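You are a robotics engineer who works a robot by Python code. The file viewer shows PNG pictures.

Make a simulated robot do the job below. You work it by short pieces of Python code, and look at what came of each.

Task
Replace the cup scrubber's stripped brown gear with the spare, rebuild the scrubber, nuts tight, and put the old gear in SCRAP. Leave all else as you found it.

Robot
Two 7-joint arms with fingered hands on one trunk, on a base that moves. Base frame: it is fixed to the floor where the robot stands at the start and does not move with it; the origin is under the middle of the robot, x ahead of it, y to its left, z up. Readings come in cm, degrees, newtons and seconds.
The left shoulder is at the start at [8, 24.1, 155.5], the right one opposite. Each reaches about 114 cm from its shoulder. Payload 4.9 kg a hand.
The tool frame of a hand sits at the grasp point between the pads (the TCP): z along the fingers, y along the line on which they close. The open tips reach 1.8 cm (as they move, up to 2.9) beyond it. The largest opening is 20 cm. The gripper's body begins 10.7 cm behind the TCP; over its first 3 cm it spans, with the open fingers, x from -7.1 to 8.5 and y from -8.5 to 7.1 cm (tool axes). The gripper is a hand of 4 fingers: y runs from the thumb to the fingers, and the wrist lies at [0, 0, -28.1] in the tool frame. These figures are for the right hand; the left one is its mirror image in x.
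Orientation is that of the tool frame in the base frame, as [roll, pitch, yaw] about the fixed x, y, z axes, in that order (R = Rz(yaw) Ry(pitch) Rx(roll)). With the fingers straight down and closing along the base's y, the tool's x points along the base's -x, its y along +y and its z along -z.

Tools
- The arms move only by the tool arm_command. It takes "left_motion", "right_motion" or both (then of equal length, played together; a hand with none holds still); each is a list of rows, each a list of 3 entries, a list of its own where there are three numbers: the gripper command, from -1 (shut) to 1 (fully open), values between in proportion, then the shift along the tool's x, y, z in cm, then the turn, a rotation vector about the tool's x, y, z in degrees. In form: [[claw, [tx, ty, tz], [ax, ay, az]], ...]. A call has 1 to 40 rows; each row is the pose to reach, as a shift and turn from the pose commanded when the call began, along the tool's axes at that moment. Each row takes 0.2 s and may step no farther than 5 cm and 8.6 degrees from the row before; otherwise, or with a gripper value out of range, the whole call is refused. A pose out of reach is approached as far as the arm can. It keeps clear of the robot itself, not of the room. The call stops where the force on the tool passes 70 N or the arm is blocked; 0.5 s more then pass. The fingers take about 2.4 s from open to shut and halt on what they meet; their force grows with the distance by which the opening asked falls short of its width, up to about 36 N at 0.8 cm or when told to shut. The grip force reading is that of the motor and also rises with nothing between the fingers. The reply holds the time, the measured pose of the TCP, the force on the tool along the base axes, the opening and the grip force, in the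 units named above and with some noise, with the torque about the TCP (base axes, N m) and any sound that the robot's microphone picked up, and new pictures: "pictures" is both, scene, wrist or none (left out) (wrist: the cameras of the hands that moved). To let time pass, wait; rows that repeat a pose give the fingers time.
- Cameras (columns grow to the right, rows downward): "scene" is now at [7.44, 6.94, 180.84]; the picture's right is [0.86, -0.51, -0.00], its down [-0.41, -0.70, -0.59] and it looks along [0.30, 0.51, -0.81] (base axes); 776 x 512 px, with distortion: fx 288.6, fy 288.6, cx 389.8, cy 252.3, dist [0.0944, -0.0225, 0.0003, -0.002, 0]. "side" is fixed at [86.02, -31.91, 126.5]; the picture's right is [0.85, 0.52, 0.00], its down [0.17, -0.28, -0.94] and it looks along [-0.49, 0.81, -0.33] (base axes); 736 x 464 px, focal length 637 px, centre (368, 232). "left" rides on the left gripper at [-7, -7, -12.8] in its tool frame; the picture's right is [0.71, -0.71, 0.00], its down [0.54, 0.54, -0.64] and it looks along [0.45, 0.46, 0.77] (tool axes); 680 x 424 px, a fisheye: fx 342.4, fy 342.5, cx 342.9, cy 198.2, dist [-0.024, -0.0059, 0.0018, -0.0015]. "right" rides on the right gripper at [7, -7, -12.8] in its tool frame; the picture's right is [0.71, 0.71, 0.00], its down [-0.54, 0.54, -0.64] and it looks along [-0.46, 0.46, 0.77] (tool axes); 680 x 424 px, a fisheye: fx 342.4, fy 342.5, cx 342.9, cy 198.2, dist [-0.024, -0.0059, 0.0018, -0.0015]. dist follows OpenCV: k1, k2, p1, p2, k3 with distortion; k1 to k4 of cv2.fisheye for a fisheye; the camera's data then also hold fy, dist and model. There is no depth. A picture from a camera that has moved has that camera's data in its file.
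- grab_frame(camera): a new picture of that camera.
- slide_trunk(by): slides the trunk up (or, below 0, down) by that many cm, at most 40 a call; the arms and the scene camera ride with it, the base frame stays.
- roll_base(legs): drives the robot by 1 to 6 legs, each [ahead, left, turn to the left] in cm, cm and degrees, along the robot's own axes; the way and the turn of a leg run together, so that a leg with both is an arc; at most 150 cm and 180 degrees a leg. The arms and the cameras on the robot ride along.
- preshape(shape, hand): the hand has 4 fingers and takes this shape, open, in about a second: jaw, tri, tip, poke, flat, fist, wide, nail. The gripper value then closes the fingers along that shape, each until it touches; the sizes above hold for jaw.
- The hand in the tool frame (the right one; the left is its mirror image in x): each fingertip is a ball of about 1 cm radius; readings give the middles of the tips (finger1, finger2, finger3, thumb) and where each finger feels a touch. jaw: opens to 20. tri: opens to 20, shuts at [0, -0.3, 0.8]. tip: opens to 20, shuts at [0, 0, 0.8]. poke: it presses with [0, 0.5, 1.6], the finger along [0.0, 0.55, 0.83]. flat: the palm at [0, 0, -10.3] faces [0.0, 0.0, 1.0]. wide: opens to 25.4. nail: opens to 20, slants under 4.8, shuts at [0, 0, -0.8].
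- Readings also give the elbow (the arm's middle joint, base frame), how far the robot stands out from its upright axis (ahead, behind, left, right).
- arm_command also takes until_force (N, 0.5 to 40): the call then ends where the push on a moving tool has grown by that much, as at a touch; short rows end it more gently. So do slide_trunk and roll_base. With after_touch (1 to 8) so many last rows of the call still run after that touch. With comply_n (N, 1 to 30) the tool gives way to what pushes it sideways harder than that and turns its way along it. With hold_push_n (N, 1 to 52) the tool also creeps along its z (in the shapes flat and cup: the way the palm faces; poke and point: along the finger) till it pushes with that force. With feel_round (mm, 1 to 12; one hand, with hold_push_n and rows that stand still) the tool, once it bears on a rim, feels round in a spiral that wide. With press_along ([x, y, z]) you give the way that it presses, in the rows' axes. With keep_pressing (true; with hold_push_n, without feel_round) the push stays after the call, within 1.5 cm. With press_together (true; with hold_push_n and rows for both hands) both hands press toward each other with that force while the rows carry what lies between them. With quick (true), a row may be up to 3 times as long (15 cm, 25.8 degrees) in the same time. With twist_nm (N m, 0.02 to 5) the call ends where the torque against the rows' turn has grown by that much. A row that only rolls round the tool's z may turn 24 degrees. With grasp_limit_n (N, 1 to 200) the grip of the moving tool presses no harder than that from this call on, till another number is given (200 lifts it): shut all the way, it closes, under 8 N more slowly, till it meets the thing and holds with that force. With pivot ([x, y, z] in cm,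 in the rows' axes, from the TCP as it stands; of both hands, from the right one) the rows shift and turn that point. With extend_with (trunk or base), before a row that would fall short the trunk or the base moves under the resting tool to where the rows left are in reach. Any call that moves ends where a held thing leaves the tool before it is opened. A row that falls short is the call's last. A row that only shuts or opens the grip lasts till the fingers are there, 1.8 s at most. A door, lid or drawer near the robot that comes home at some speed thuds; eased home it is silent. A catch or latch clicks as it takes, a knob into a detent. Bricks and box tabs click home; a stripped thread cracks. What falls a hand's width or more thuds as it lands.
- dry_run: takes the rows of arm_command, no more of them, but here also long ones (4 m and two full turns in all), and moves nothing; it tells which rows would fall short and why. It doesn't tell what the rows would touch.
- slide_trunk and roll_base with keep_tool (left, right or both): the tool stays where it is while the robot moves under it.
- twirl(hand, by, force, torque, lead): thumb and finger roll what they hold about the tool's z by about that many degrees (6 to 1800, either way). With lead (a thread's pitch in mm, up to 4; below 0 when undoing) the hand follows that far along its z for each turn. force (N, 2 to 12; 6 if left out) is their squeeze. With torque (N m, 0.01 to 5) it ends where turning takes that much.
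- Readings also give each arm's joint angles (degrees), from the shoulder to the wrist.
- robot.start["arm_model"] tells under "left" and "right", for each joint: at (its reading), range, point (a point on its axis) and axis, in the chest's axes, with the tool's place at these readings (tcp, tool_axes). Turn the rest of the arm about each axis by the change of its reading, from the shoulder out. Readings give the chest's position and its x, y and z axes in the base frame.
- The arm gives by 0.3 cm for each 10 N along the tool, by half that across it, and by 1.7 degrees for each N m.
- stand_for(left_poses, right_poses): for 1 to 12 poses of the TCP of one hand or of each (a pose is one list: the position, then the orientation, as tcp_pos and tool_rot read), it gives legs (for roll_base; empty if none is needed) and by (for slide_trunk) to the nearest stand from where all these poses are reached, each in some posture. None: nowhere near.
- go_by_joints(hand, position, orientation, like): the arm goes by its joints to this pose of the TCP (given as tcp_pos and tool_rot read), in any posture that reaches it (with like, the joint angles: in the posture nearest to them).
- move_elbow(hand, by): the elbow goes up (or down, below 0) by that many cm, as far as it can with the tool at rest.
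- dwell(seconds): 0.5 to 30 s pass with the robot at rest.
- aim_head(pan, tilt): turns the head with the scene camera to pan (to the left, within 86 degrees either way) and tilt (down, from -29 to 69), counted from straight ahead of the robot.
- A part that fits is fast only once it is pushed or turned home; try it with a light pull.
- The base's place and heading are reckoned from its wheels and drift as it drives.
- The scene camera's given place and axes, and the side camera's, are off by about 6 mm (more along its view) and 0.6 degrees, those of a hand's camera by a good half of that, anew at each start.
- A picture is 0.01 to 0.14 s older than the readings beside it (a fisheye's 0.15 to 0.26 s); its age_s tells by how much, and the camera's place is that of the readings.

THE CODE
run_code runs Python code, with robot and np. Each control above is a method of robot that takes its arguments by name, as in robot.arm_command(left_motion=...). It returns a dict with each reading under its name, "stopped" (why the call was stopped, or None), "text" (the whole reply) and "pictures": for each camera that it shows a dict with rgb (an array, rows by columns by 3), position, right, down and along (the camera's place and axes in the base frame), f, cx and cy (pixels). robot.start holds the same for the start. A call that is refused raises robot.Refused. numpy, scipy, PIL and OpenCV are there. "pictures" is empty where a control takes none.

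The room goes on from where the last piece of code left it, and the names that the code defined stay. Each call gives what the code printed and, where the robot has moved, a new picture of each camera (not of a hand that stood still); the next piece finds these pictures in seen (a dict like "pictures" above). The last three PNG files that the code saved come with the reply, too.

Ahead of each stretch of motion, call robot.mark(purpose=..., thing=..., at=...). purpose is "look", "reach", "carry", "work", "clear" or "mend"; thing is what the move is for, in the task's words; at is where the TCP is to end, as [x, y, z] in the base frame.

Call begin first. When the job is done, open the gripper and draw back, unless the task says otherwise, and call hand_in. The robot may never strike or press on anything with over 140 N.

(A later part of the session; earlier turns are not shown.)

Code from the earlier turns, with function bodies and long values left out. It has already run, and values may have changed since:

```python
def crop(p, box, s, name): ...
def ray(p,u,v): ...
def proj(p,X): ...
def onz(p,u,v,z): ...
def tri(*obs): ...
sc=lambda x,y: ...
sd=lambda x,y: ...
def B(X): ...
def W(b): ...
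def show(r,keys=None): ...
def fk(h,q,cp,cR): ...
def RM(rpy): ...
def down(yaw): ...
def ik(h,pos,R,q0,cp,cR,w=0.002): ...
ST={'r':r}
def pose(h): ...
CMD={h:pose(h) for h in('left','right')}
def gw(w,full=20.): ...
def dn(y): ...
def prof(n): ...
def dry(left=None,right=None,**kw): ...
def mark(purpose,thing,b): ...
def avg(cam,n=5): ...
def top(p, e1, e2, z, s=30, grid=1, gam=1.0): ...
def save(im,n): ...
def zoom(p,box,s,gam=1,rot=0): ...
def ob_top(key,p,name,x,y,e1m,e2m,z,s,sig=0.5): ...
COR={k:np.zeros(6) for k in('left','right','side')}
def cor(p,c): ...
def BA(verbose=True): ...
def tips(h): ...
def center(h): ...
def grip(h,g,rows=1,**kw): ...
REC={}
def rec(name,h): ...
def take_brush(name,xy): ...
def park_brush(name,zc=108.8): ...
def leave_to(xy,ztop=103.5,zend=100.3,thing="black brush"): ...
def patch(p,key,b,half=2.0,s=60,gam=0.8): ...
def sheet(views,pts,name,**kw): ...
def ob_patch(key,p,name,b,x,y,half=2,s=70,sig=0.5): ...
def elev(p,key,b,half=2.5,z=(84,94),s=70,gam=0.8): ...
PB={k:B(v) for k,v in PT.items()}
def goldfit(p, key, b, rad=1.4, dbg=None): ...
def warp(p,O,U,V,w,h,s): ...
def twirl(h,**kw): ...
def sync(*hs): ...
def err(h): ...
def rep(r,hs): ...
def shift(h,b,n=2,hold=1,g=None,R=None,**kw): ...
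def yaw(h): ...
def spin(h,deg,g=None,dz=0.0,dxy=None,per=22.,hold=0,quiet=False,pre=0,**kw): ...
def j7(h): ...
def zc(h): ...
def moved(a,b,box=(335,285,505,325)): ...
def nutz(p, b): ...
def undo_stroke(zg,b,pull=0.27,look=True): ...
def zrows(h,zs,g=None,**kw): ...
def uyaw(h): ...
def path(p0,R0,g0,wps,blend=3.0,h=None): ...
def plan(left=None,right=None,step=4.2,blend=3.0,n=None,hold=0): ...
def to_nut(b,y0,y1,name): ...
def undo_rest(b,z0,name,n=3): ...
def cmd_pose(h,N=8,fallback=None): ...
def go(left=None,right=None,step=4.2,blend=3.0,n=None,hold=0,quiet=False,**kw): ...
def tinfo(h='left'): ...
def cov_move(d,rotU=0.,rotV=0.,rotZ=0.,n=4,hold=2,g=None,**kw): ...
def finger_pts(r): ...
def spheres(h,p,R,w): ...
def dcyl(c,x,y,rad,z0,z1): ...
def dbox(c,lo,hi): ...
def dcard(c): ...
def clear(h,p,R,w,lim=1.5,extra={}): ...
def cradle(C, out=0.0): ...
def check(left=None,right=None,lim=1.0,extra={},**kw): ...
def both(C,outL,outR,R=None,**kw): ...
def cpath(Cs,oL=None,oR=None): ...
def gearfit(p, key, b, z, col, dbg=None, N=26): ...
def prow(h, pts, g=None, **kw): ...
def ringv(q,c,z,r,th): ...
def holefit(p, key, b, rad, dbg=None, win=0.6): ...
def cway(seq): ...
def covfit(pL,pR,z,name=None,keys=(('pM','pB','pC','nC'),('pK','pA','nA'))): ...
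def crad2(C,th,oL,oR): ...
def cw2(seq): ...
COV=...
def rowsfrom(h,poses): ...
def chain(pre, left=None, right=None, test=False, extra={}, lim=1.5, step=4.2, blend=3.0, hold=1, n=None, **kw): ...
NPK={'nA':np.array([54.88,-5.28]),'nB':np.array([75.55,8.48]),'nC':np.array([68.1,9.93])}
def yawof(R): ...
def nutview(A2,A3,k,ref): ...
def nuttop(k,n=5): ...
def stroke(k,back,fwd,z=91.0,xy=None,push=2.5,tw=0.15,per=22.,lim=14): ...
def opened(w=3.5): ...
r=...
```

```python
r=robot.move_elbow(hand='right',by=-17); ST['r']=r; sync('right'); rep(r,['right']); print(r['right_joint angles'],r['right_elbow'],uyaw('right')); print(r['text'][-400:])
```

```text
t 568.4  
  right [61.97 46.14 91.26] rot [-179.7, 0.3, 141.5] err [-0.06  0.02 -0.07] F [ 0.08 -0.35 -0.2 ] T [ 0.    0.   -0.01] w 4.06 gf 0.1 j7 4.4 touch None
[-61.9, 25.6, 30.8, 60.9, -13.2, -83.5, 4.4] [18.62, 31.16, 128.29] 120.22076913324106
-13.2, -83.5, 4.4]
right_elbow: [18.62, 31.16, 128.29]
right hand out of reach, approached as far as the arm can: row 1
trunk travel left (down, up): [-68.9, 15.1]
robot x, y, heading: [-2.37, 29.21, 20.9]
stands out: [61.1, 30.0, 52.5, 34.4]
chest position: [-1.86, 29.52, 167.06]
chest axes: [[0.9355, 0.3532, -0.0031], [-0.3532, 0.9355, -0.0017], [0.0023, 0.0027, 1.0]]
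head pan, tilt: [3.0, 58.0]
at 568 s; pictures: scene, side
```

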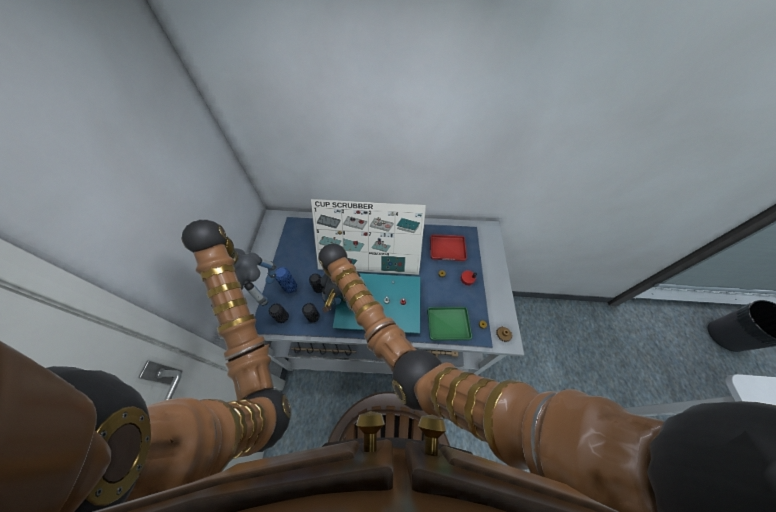

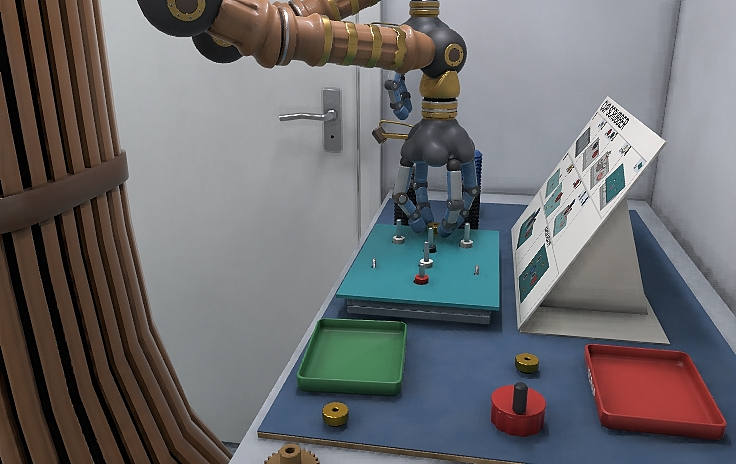

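```python
mark('work','nut',[62.02,46.18,90.9])
def windback(back,z,xy):
    c=B(CMD['right'][0]); r=spin('right',-back,dz=z-c[2],dxy=np.array(xy)-c[:2]); assert not r['stopped']; return r
def turn(fwd,push=0,tw=0.1,per=10.,lim=12,close=True,dz=0.):
    if close: r=grip('right',-1,rows=2,grasp_limit_n=lim); assert all(t is not None for t in r['right_touch'])
    assert j7('right')+fwd<166
    y0=yawof(pose('right')[1]); kw=dict(hold_push_n=push) if push else {}
    r=spin('right',fwd,hold=1,twist_nm=tw,per=per,dz=dz,**kw); print('  turned',round((y0-yawof(pose('right')[1])+5)%360-5,1),center('right'),r['right_joint angles']); return r
r=windback(150,91.02,(62.04,46.19)); print(r['right_joint angles'],r['right_elbow'])
r=turn(270,per=9.5)
print([l for l in r['text'].split('\n') if not l.startswith(('left','chest','trunk','robot','stands','head'))])
A2=avg('right',4); save(zoom(A2,(290,110,400,230),6,0.7),'a1.png')
```

```text
t 571.0  
  right [62.09 46.14 91.02] rot [179.9, -0.5, -68.1] err [ 0.05 -0.11  0.02] F [ 0.3  -0.33  0.3 ] T [ 0.04 -0.01 -0.02] w 4.06 gf 0.0 j7 -138.1 touch None
[-45.2, 23.7, 2.5, 60.2, -1.3, -84.0, -138.1] [22.94, 29.1, 127.51]
t 572.5  
  right [62.08 46.12 90.97] rot [179.9, -0.4, -68.2] err [ 0.04 -0.13 -0.03] F [-0.01 -0.28  0.35] T [-0.    0.05  0.05] w 2.05 gf 7.9 j7 -138.0 touch [[1.3, -0.03, 0.81], [-0.12, 1.39, 0.91], [-1.34, -0.09, 0.78], [0.06, -1.36, 0.78]]
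  centre [0.08 0.07 0.  ] [62.01 46.04 90.97] 2.09 2.16
t 576.6 STOP: stopped in row 18 (right hand): the torque grew by the amount asked; the commanded pose is now the measured on 
  right [62.02 46.15 90.98] rot [-179.8, 0.0, 149.6] err [0.01 0.03 0.02] F [-0.46 -2.29 -0.1 ] T [ 0.   -0.02  0.16] w 2.08 gf 11.8 j7 -2.8 touch [[1.39, -0.15, 0.93], [0.04, 1.36, 0.93], [-1.27, -0.06, 0.83], [0.08, -1.38, 0.78]]
  turned 142.2 (array([-0.04, -0.03,  0.  ]), array([62.02, 46.1 , 90.98]), np.float64(1.94), np.float64(1.96)) [-59.4, 25.1, 26.9, 60.3, -11.1, -83.2, -2.8]
['time: 576.6', 'right_tcp_pos: [41.02, 65.53, 90.98]', 'right_tool_rot: [-179.8, 0.0, 149.6]', 'right_contact_force: [0.4, -2.3, -0.1]', 'right_ft_torque: [0.01, -0.02, 0.16]', 'right_width: 2.08', 'right_grasp_force: 11.8', 'right_shape: jaw', 'right_fingertips: [[1.93, -0.19, 0.91], [0.18, 1.95, 0.88], [-2.01, 0.09, 0.83], [-0.05, -2.01, 0.88]]', 'right_touch: [[1.39, -0.15, 0.93], [0.04, 1.36, 0.93], [-1.27, -0.06, 0.83], [0.08, -1.38, 0.78]]', 'right_joint angles: [-59.4, 25.1, 26.9, 60.3, -11.1, -83.2, -2.8]', 'right_elbow: [19.28, 30.92, 128.21]', "right joints allow a turn about the tool's z of: [190.0, -180.0]", 'stopped in row 18 (right hand): the torque grew by the amount asked; the commanded pose is now the measured one']
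at 577 s; pictures: scene, right, side, a1.png
```

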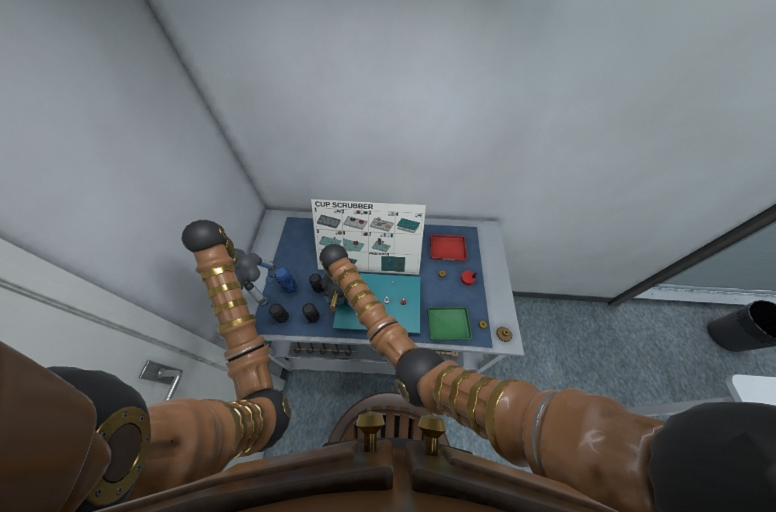

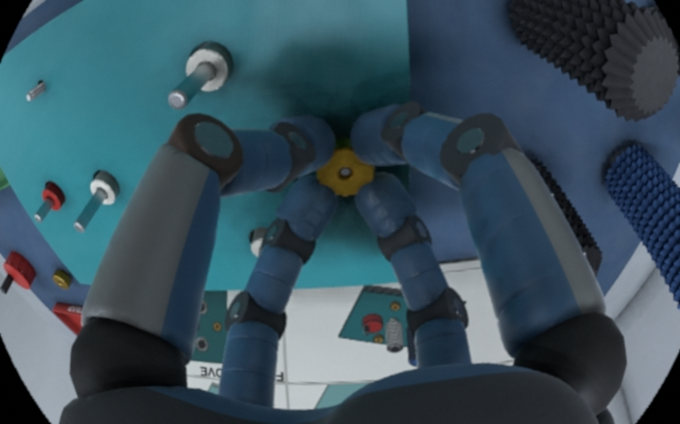

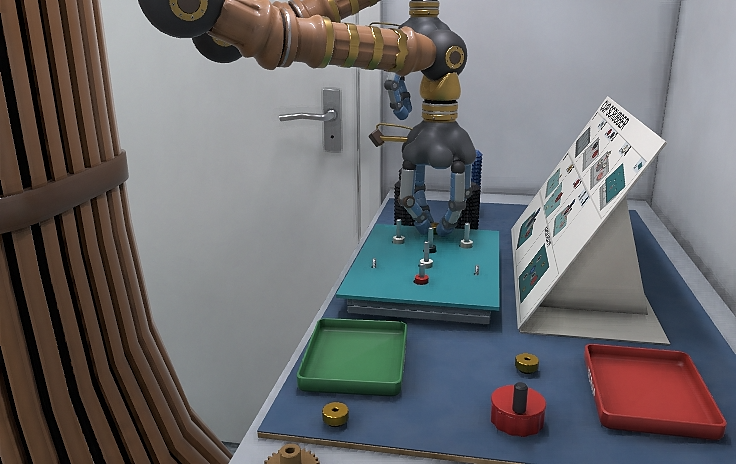

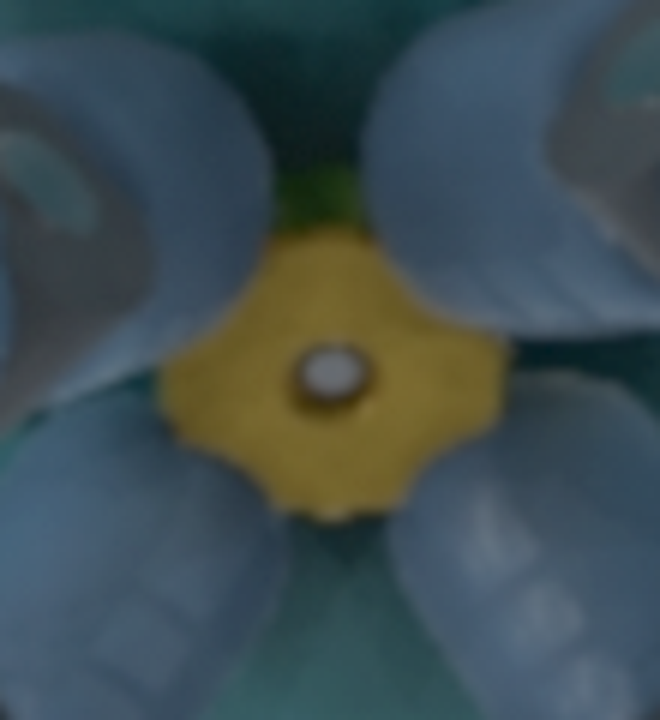

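```python
def knurl(p,k,z=90.42):
    # phase of the nut's lobes against the bench, from the parts of its rim seen between the fingers
    f=goldfit(p,'right',[PB[k][0],PB[k][1],z]); 
    return top(cor(p,COR['right']),(PB[k][0]-2,PB[k][0]+2),(PB[k][1]-2,PB[k][1]+2),z,s=120,grid=0,gam=0.6)
def twistof(): 
    t=np.array(ST['r']['right_fingertips']); return round(float(np.degrees(np.mean([t[0,1]/t[0,0],-t[1,0]/t[1,1],t[2,1]/t[2,0],-t[3,0]/t[3,1]]))),1)
K0=avg('right',8); d0=twistof(); y0=yawof(pose('right')[1])
r=robot.arm_command(right_motion=[[-1,[0,0,0],[0,0,a]] for a in (1.5,3,4.5,6,7.5,9,10.5,12,12,12)],twist_nm=0.08); ST['r']=r; sync('right'); rep(r,['right'])
print('turned',y0-yawof(pose('right')[1]),'finger twist',d0,twistof()); print(r['text'][-250:])
K1=avg('right',8); save(np.hstack([knurl(K0,'nC'),knurl(K1,'nC')]),'a1.png')
```

```text
t 577.7 STOP: stopped in row 4 (right hand): the torque grew by the amount asked; the commanded pose is now the measured one 
  right [61.99 46.13 90.99] rot [-179.6, -0.2, 146.6] err [0.01 0.04 0.01] F [ 0.08 -0.35 -0.1 ] T [ 0.02 -0.02  0.24] w 2.08 gf 12.0 j7 -0.1 touch [[1.36, -0.01, 0.93], [-0.01, 1.36, 0.9], [-1.28, -0.09, 0.78], [0.16, -1.34, 0.8]]
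turned 3.000000000000014 finger twist -3.7 -2.7
1.93, 29.56, 166.97]
chest axes: [[0.9355, 0.3532, -0.0029], [-0.3532, 0.9355, -0.0019], [0.0021, 0.0028, 1.0]]
head pan, tilt: [3.0, 58.0]
stopped in row 4 (right hand): the torque grew by the amount asked; the commanded pose is now the measured one
at 578 s; pictures: scene, side, a1.png
```

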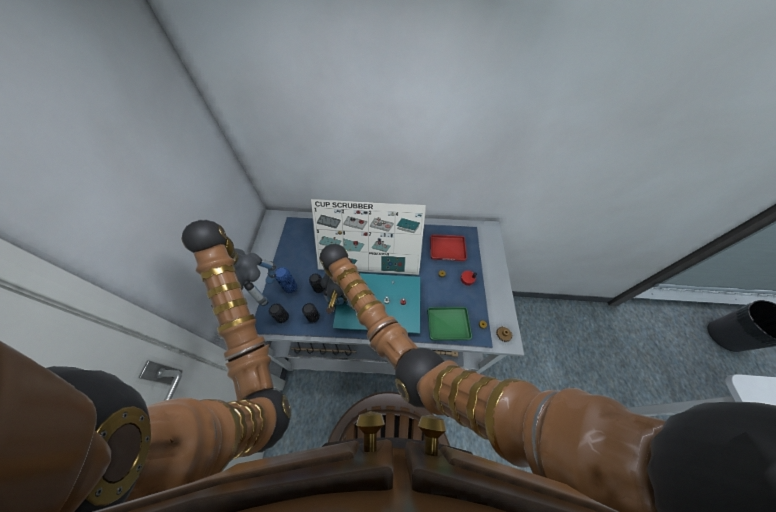

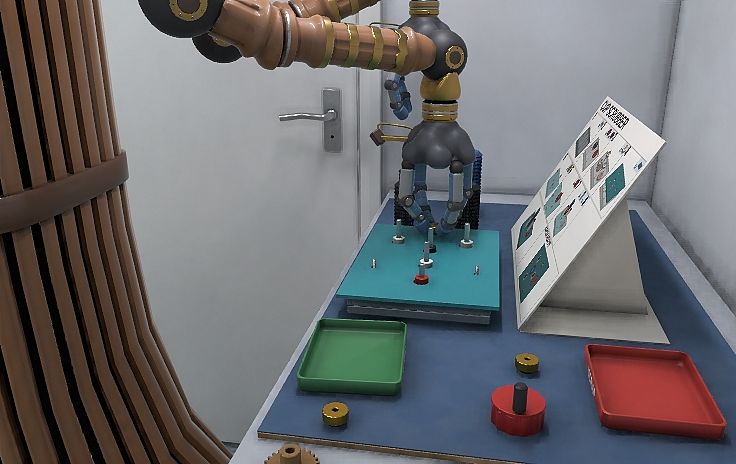

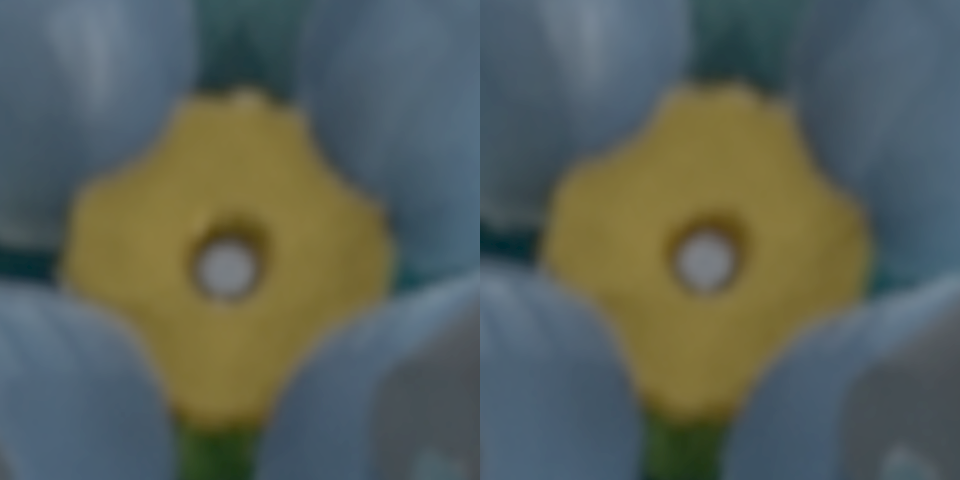

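```python
mark('clear','nut',[62.0,46.15,97.5])
r=grip('right',gw(4.1),rows=2); assert opened()
rec('nC_tight','right')
c=B(CMD['right'][0])
PL=dict(right=[(W([c[0],c[1],97.5]),130,None),(W([70,20,98]),175,None),(W([*NPK['nB'],95]),200,None),(W([*NPK['nB'],89.6]),205,None)])
check(**PL,extra=COV,lim=2.5); dry(**PL)
```

```text
t 579.1  
  right [62.   46.12 91.01] rot [-179.6, -0.1, 146.3] err [0.02 0.03 0.03] F [ 0.3  -0.08 -0.02] T [ 0.    0.03 -0.03] w 4.16 gf 0.0 j7 0.3 touch None
  centre [ 0.03 -0.02  0.  ] [61.96 46.13 91.01] 4.05 3.99
16 rows; near: {('right', 'pB'): 1.64, ('right', 'pC'): 1.59, ('right', 'studnC'): 1.77, ('right', 'cover'): 1.11} hand-hand 12.2
16 rows; every row is in reach
right fingertips at the last pose, as now bent (base frame): [[65.2, 33.0, 88.7], [65.1, 37.4, 88.8], [69.4, 37.5, 88.8], [69.5, 33.3, 88.7]]
at 579 s; pictures: scene, right, side
```

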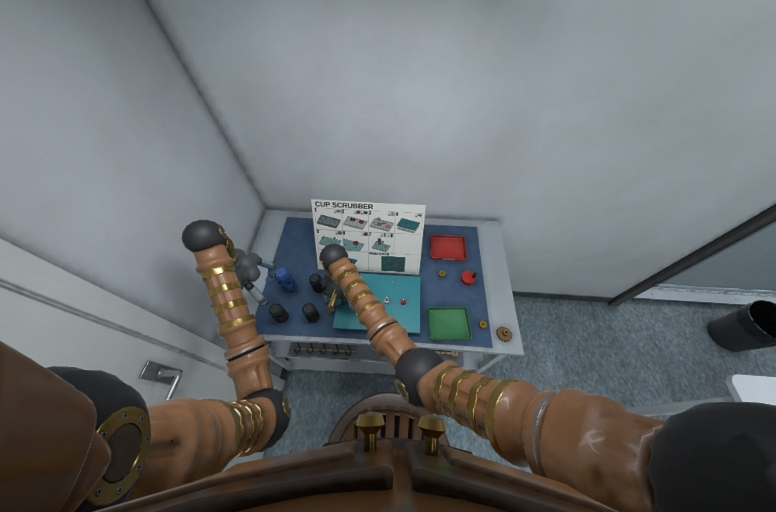

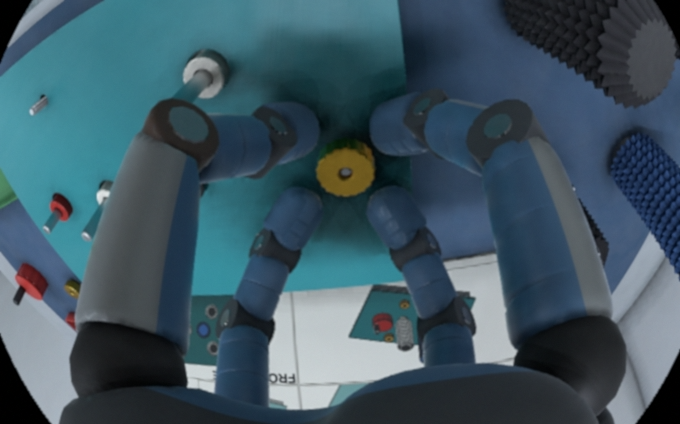

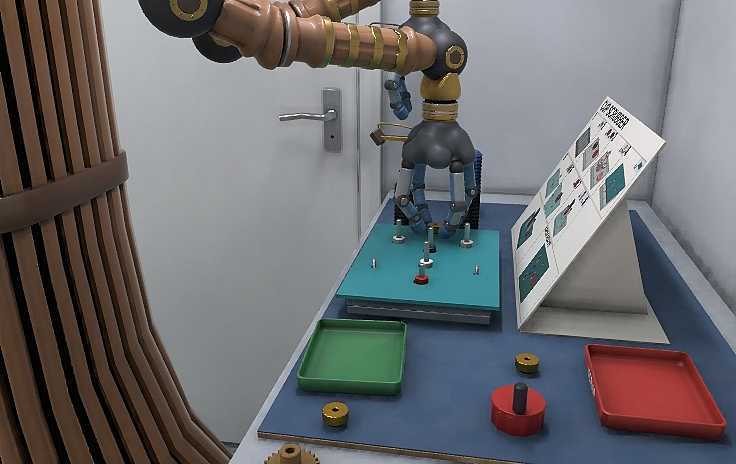

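```python
mark('reach','nut',[75.53,8.48,87.05])
PL=dict(right=[(W([c[0],c[1],98]),130,None),(W([70,20,98.5]),175,None),(W([75.53,8.48,95]),200,None),(W([75.53,8.48,87.15]),205,None)])
r=go(**PL,step=3.8,hold=1); print(r['right_joint angles'])
A2=avg('right',3); dbg=[]; f=goldfit(A2,'right',[*NPK['nB'],86.52],dbg=dbg); print(f); save(np.hstack(dbg),'a1.png')
m=B(pose('right')[0])
if not r['stopped'] and np.hypot(*(f[:2]-m[:2]))<0.3 and 86.85<m[2]<87.2:
    r=grip('right',-1,rows=2,grasp_limit_n=14); tinfo('right')
```

```text
t 583.2  
  right [75.63  8.46 87.15] rot [179.9, 0.0, -133.7] err [ 0.13 -0.02  0.08] F [-0.46 -0.9   0.  ] T [-0.05  0.02 -0.02] w 4.13 gf 0.1 j7 -116.8 touch None
[-20.9, 21.5, 25.4, 59.8, -8.9, -79.5, -116.8]
[75.473  8.628  1.458]
t 584.8  
  right [75.62  8.48 87.14] rot [179.9, 0.0, -133.7] err [0.12 0.01 0.07] F [0.17 0.38 0.09] T [-0.01  0.01  0.01] w 2.09 gf 13.9 j7 -116.7 touch [[1.25, 0.13, 0.77], [-0.09, 1.39, 0.77], [-1.37, -0.02, 0.86], [0.14, -1.36, 0.84]]
  centre [-0.03  0.1   0.  ] [75.6   8.58 87.14] 2.02 1.98
  tips [[1.98, -0.01, 0.79], [-0.08, 2.09, 0.82], [-2.04, 0.0, 0.77], [-0.02, -1.89, 0.8]]
  touch world [[74.43, 8.07, 86.37], [75.11, 9.78, 86.37], [76.87, 9.04, 86.28], [76.06, 7.19, 86.3]]
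at 585 s; pictures: scene, right, side, a1.png
```

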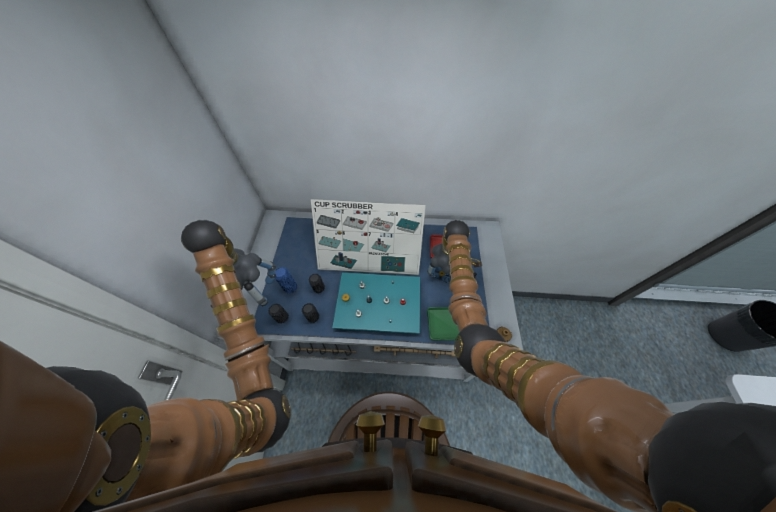

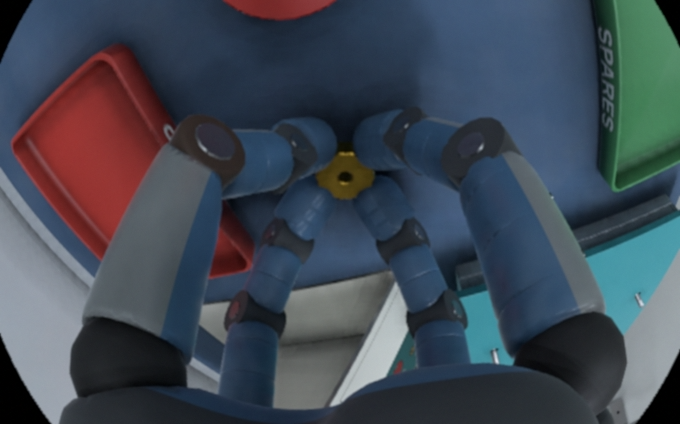

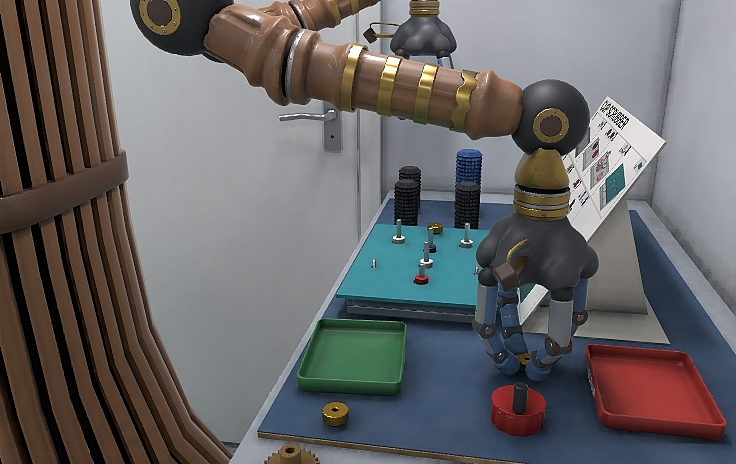

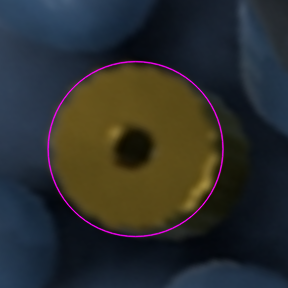

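```python
def chest():
    r=ST['r']; return np.array(r['chest position']),np.array(r['chest axes']).T
def predq(h,pts):
    q=np.array(ST['r'][h+'_joint angles'],float); cp,cR=chest()
    for b,y in pts: q,e=ik(h,W(b),dn(y) if np.isscalar(y) else y,q,cp,cR)
    return np.round(q),round(e,2)
c=B(CMD['right'][0])
for y in(250,260,270): print(y,predq('right',[([c[0],c[1],95],210),([71,18,96],235),([69.38,28.57,96],y),([69.38,28.57,93],y)]))
PL=dict(right=[(W([c[0]-0.5,c[1],95.0]),212,None),(W([69.38,28.57,96.5]),252,None),(W([69.38,28.57,92.85]),258,None)])
check(**PL,extra=COV,lim=2.5); dry(**PL)
```

```text
250 (array([ -35.,   18.,   12.,   72.,   -4.,  -89., -138.]), np.float64(0.0))
260 (array([ -34.,   18.,   11.,   72.,   -3.,  -89., -147.]), np.float64(0.0))
270 (array([ -33.,   18.,   10.,   72.,   -3.,  -89., -157.]), np.float64(0.0))
11 rows; near: {('right', 'mat'): 1.13, ('right', 'bench'): 1.78, ('right', 'studnB'): 1.45, ('right', 'cover'): 1.96} hand-hand 29.9
11 rows; every row is in reach
right fingertips at the last pose, as now bent (base frame): [[54.6, 49.8, 92.2], [52.2, 51.5, 92.2], [54.0, 53.8, 92.2], [56.2, 52.1, 92.2]]
at 585 s; pictures: scene, side
```

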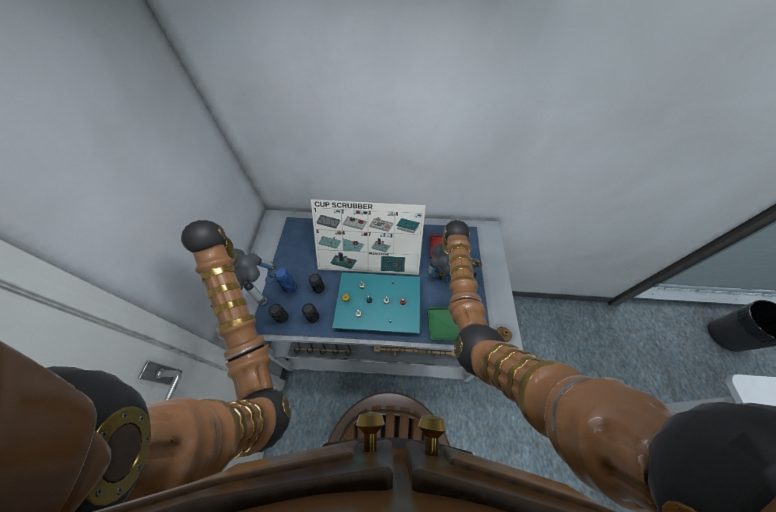

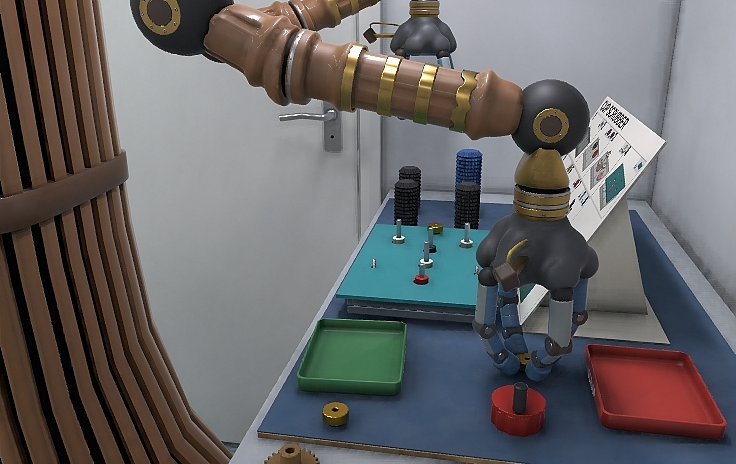

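```python
mark('carry','nut',[69.38,28.57,91.3])
PL=dict(right=[(W([c[0]-0.5,c[1],95.0]),212,None),(W([69.38,28.57,97]),256,None),(W([69.38,28.57,92.85]),262,None)])
r=go(**PL,step=3.2,hold=2,blend=2.0)
print(center('right'), r['right_joint angles'])
A2=avg('right',5); A3=avg('side',5)
nutview(A2,A3,'nB',REC['nB_above']['pic'])
```

```text
t 588.3  
  right [69.44 28.5  92.99] rot [179.9, 0.1, -76.8] err [ 0.03 -0.01  0.03] F [ 0.62  0.07 -0.85] T [0.01 0.01 0.  ] w 2.08 gf 14.3 j7 -149.3 touch [[1.32, 0.14, 0.75], [-0.1, 1.37, 0.76], [-1.27, -0.03, 0.76], [0.09, -1.32, 0.77]]
(array([-0.03,  0.1 ,  0.  ]), array([69.34, 28.55, 92.99]), np.float64(2.02), np.float64(1.98)) [-32.8, 17.5, 10.1, 72.4, -2.9, -89.5, -149.3]
at 588 s; pictures: scene, right, side, a1.png, a2.png
```

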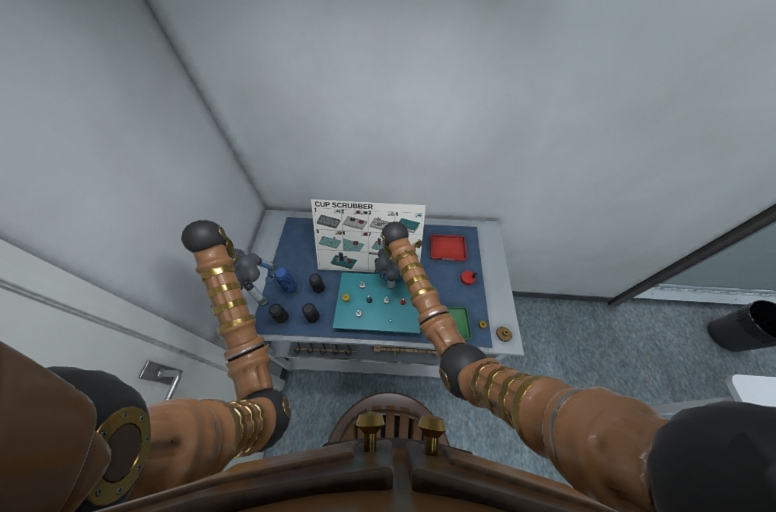

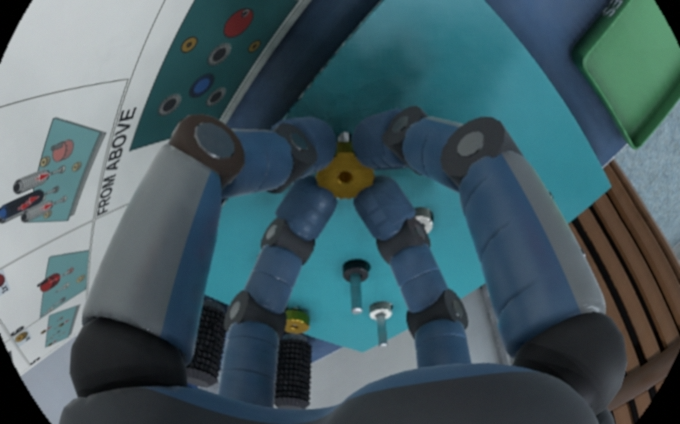

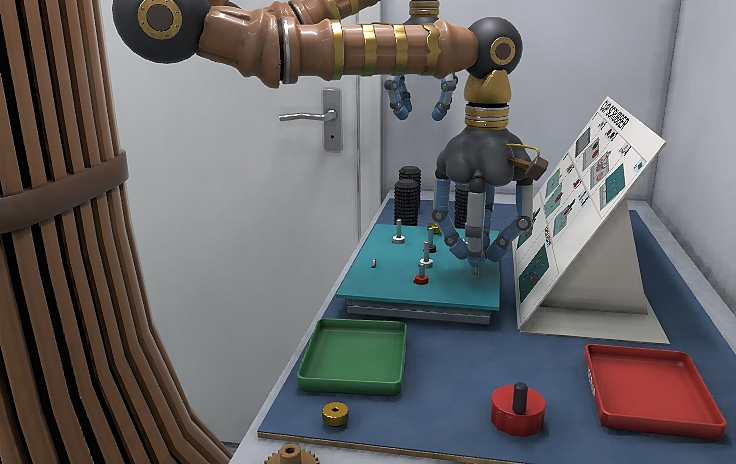

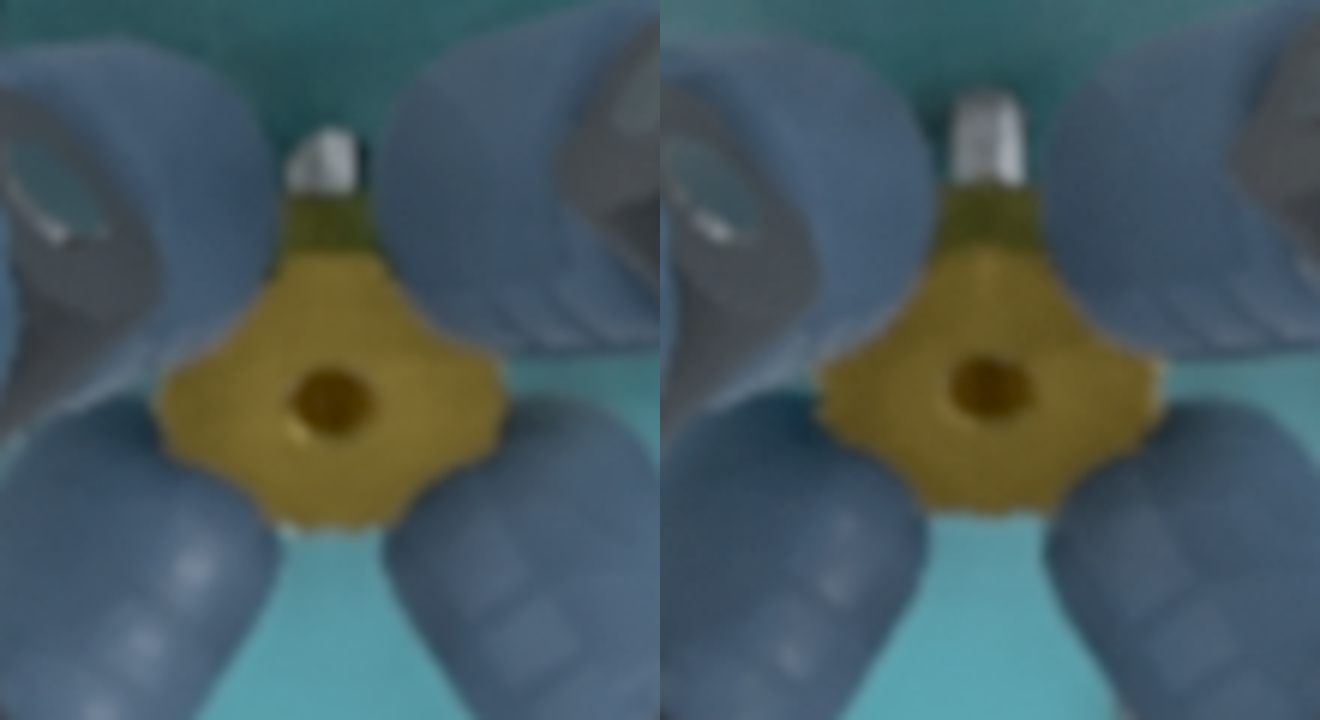

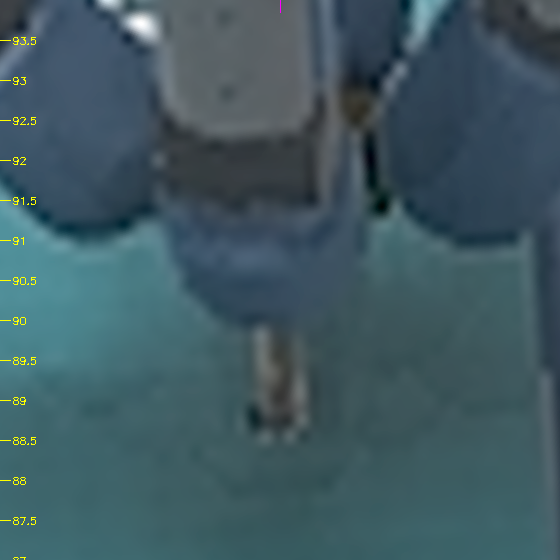

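```python
r=prow('right',[(0,0,-z) for z in (0.2,0.4,0.6,0.8,1.0,1.25,1.45,1.6,1.75,1.9,2.0)],until_force=3)
print(center('right')); print(r['text'][-200:])
A2=avg('right',5); A3=avg('side',5)
nutview(A2,A3,'nB',REC['nB_thread']['pic'])
```

```text
t 590.0 STOP: stopped in row 6 (right hand): the force on the tool changed by as much as was asked; the commanded pose now l 
  right [69.5  28.51 92.26] rot [179.8, 0.1, -76.9] err [ 0.05 -0.04  0.08] F [-0.75  0.83  0.7 ] T [-0.03  0.03 -0.01] w 2.09 gf 14.2 j7 -149.3 touch [[1.31, 0.1, 0.82], [-0.04, 1.41, 0.76], [-1.28, -0.01, 0.8], [0.08, -1.34, 0.87]]
(array([0.01, 0.1 , 0.  ]), array([69.4 , 28.51, 92.26]), np.float64(1.94), np.float64(1.9))
024, 1.0]]
head pan, tilt: [3.0, 58.0]
stopped in row 6 (right hand): the force on the tool changed by as much as was asked; the commanded pose now lies on the row's line, as far along as the tool got
at 590 s; pictures: scene, right, side, a1.png, a2.png
```

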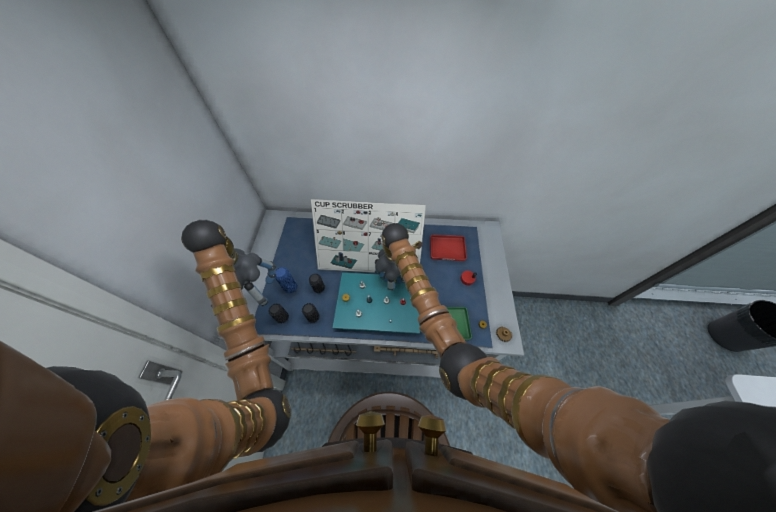

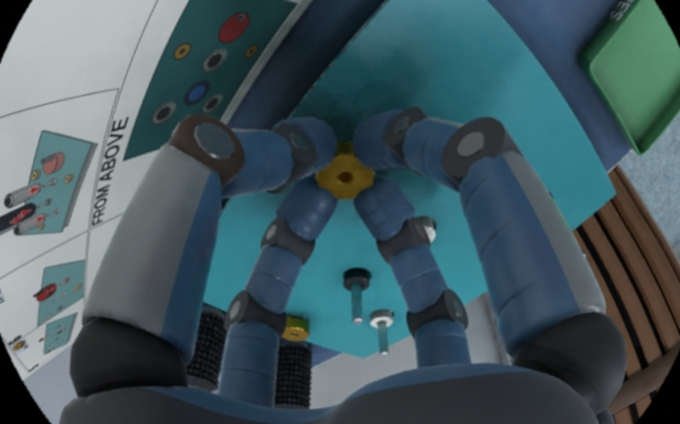

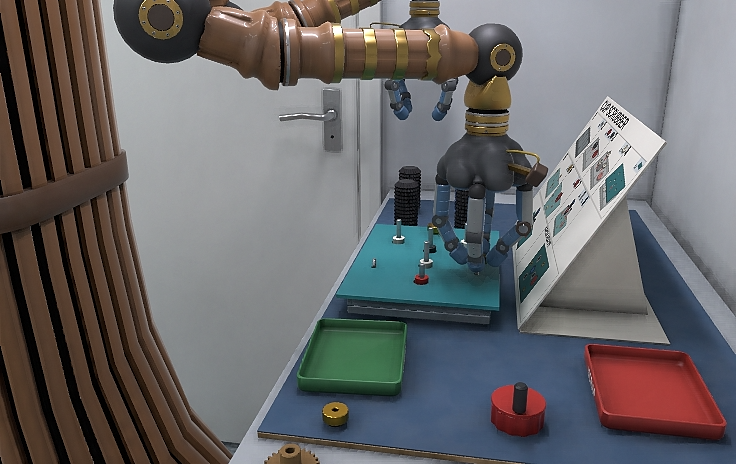

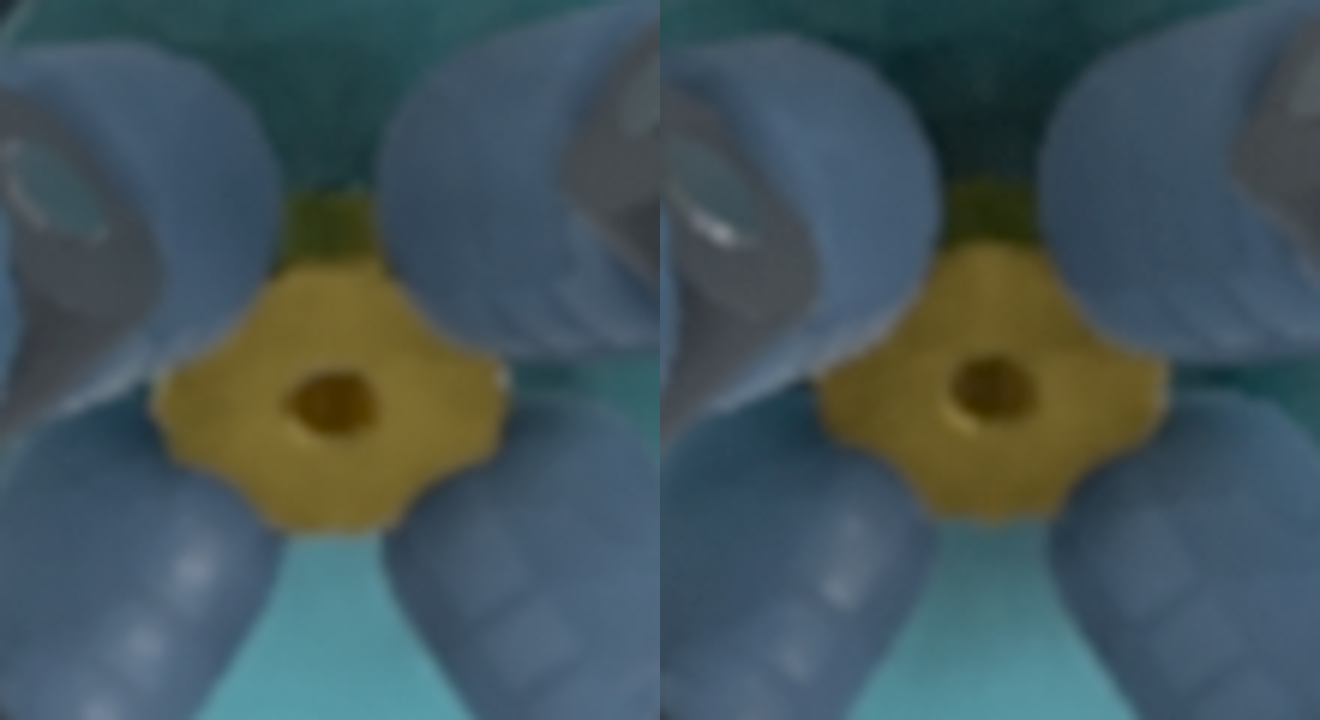

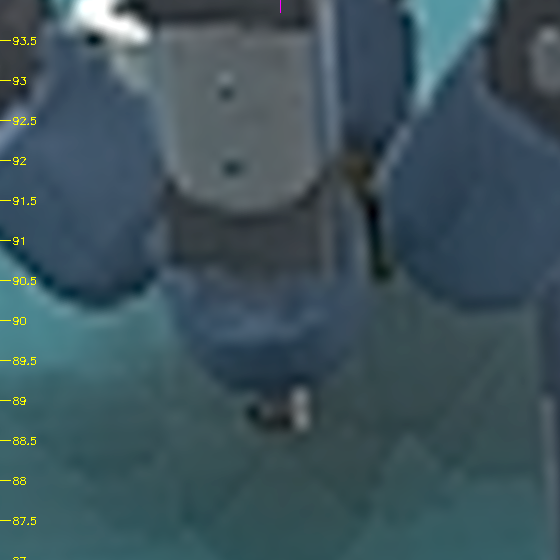

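```python
mark('work','nut',[69.4,28.6,91.25])
r=prow('right',[(-0.03,0.04,0),(-0.06,0.08,0),(-0.08,0.11,0)]+[(-0.08,0.11,0)]*6,hold_push_n=3)
print(center('right'))
```

```text
t 592.0  
  right [69.38 28.61 91.46] rot [179.8, 0.1, -76.9] err [0.01 0.02 0.13] F [ 0.65  0.59 -0.4 ] T [-0.01  0.01  0.  ] w 2.09 gf 14.3 j7 -149.1 touch [[1.29, 0.1, 0.82], [-0.16, 1.46, 0.81], [-1.34, 0.03, 0.8], [0.09, -1.33, 0.78]]
(array([0.  , 0.03, 0.  ]), array([69.35, 28.62, 91.46]), np.float64(1.96), np.float64(2.04))
at 592 s; pictures: scene, right, side
```

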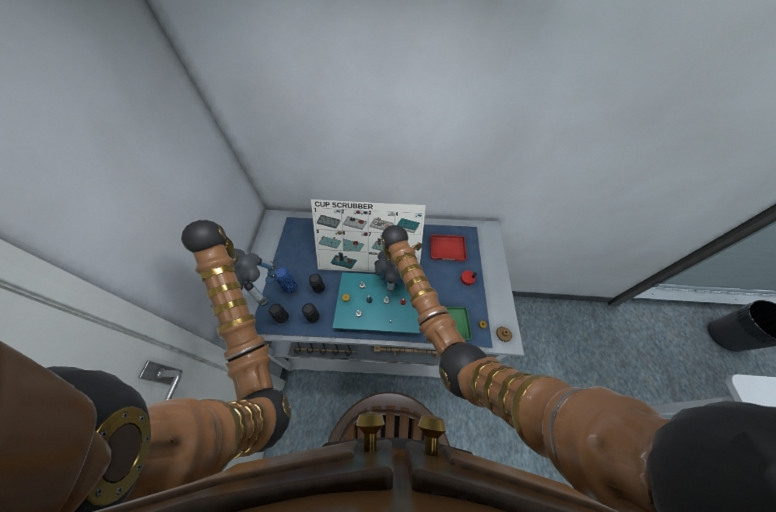

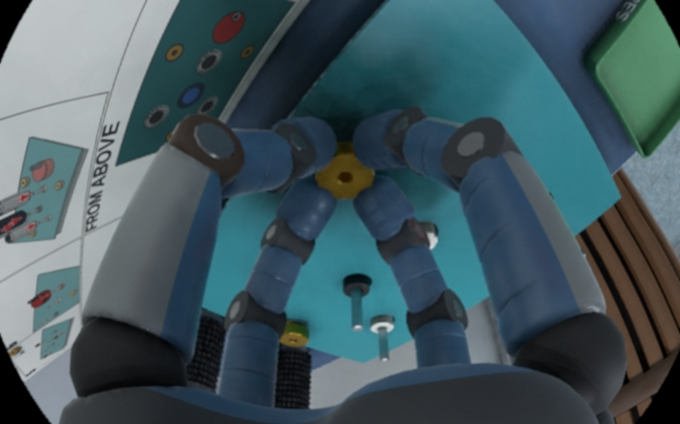

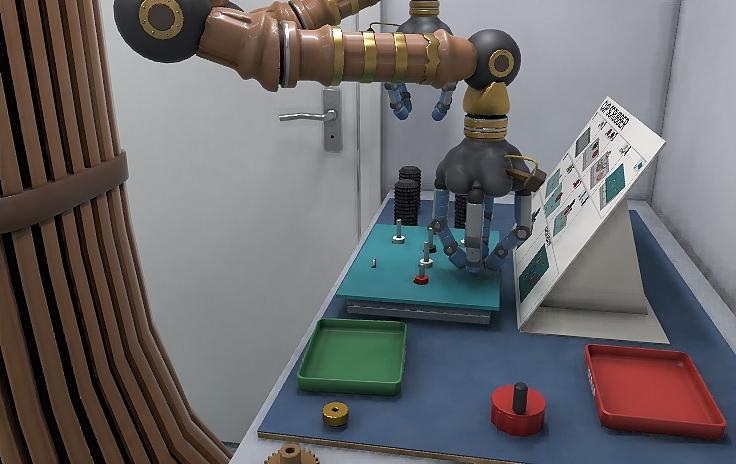

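```python
r=turn(300,push=2.5,tw=0.15,per=22.,close=False); assert not r['stopped']
print(B(CMD['right'][0]))
def regrip(back,z,xy):
    r=grip('right',gw(3.9),rows=2)
    assert opened(3.4), 'fingers not open'
    return windback(back,z,xy)
A2=avg('right',4); save(zoom(A2,(290,110,400,230),6,0.7),'a1.png')
```

```text
t 597.1  
  right [69.38 28.69 91.06] rot [-179.8, 0.4, -17.0] err [0.03 0.08 0.14] F [1.35 0.44 2.5 ] T [ 0.03 -0.06 -0.02] w 2.17 gf 13.6 j7 139.4 touch [[1.33, 0.08, 0.82], [-0.1, 1.26, 0.78], [-1.29, -0.06, 0.76], [0.14, -1.33, 0.76]]
  turned 300.1 (array([-0.05, -0.01,  0.  ]), array([69.35, 28.72, 91.06]), np.float64(1.87), np.float64(1.96)) [-59.0, 23.3, 51.4, 69.2, -17.6, -84.5, 139.4]
[69.35 28.61 90.92]
at 597 s; pictures: scene, right, side, a1.png
```

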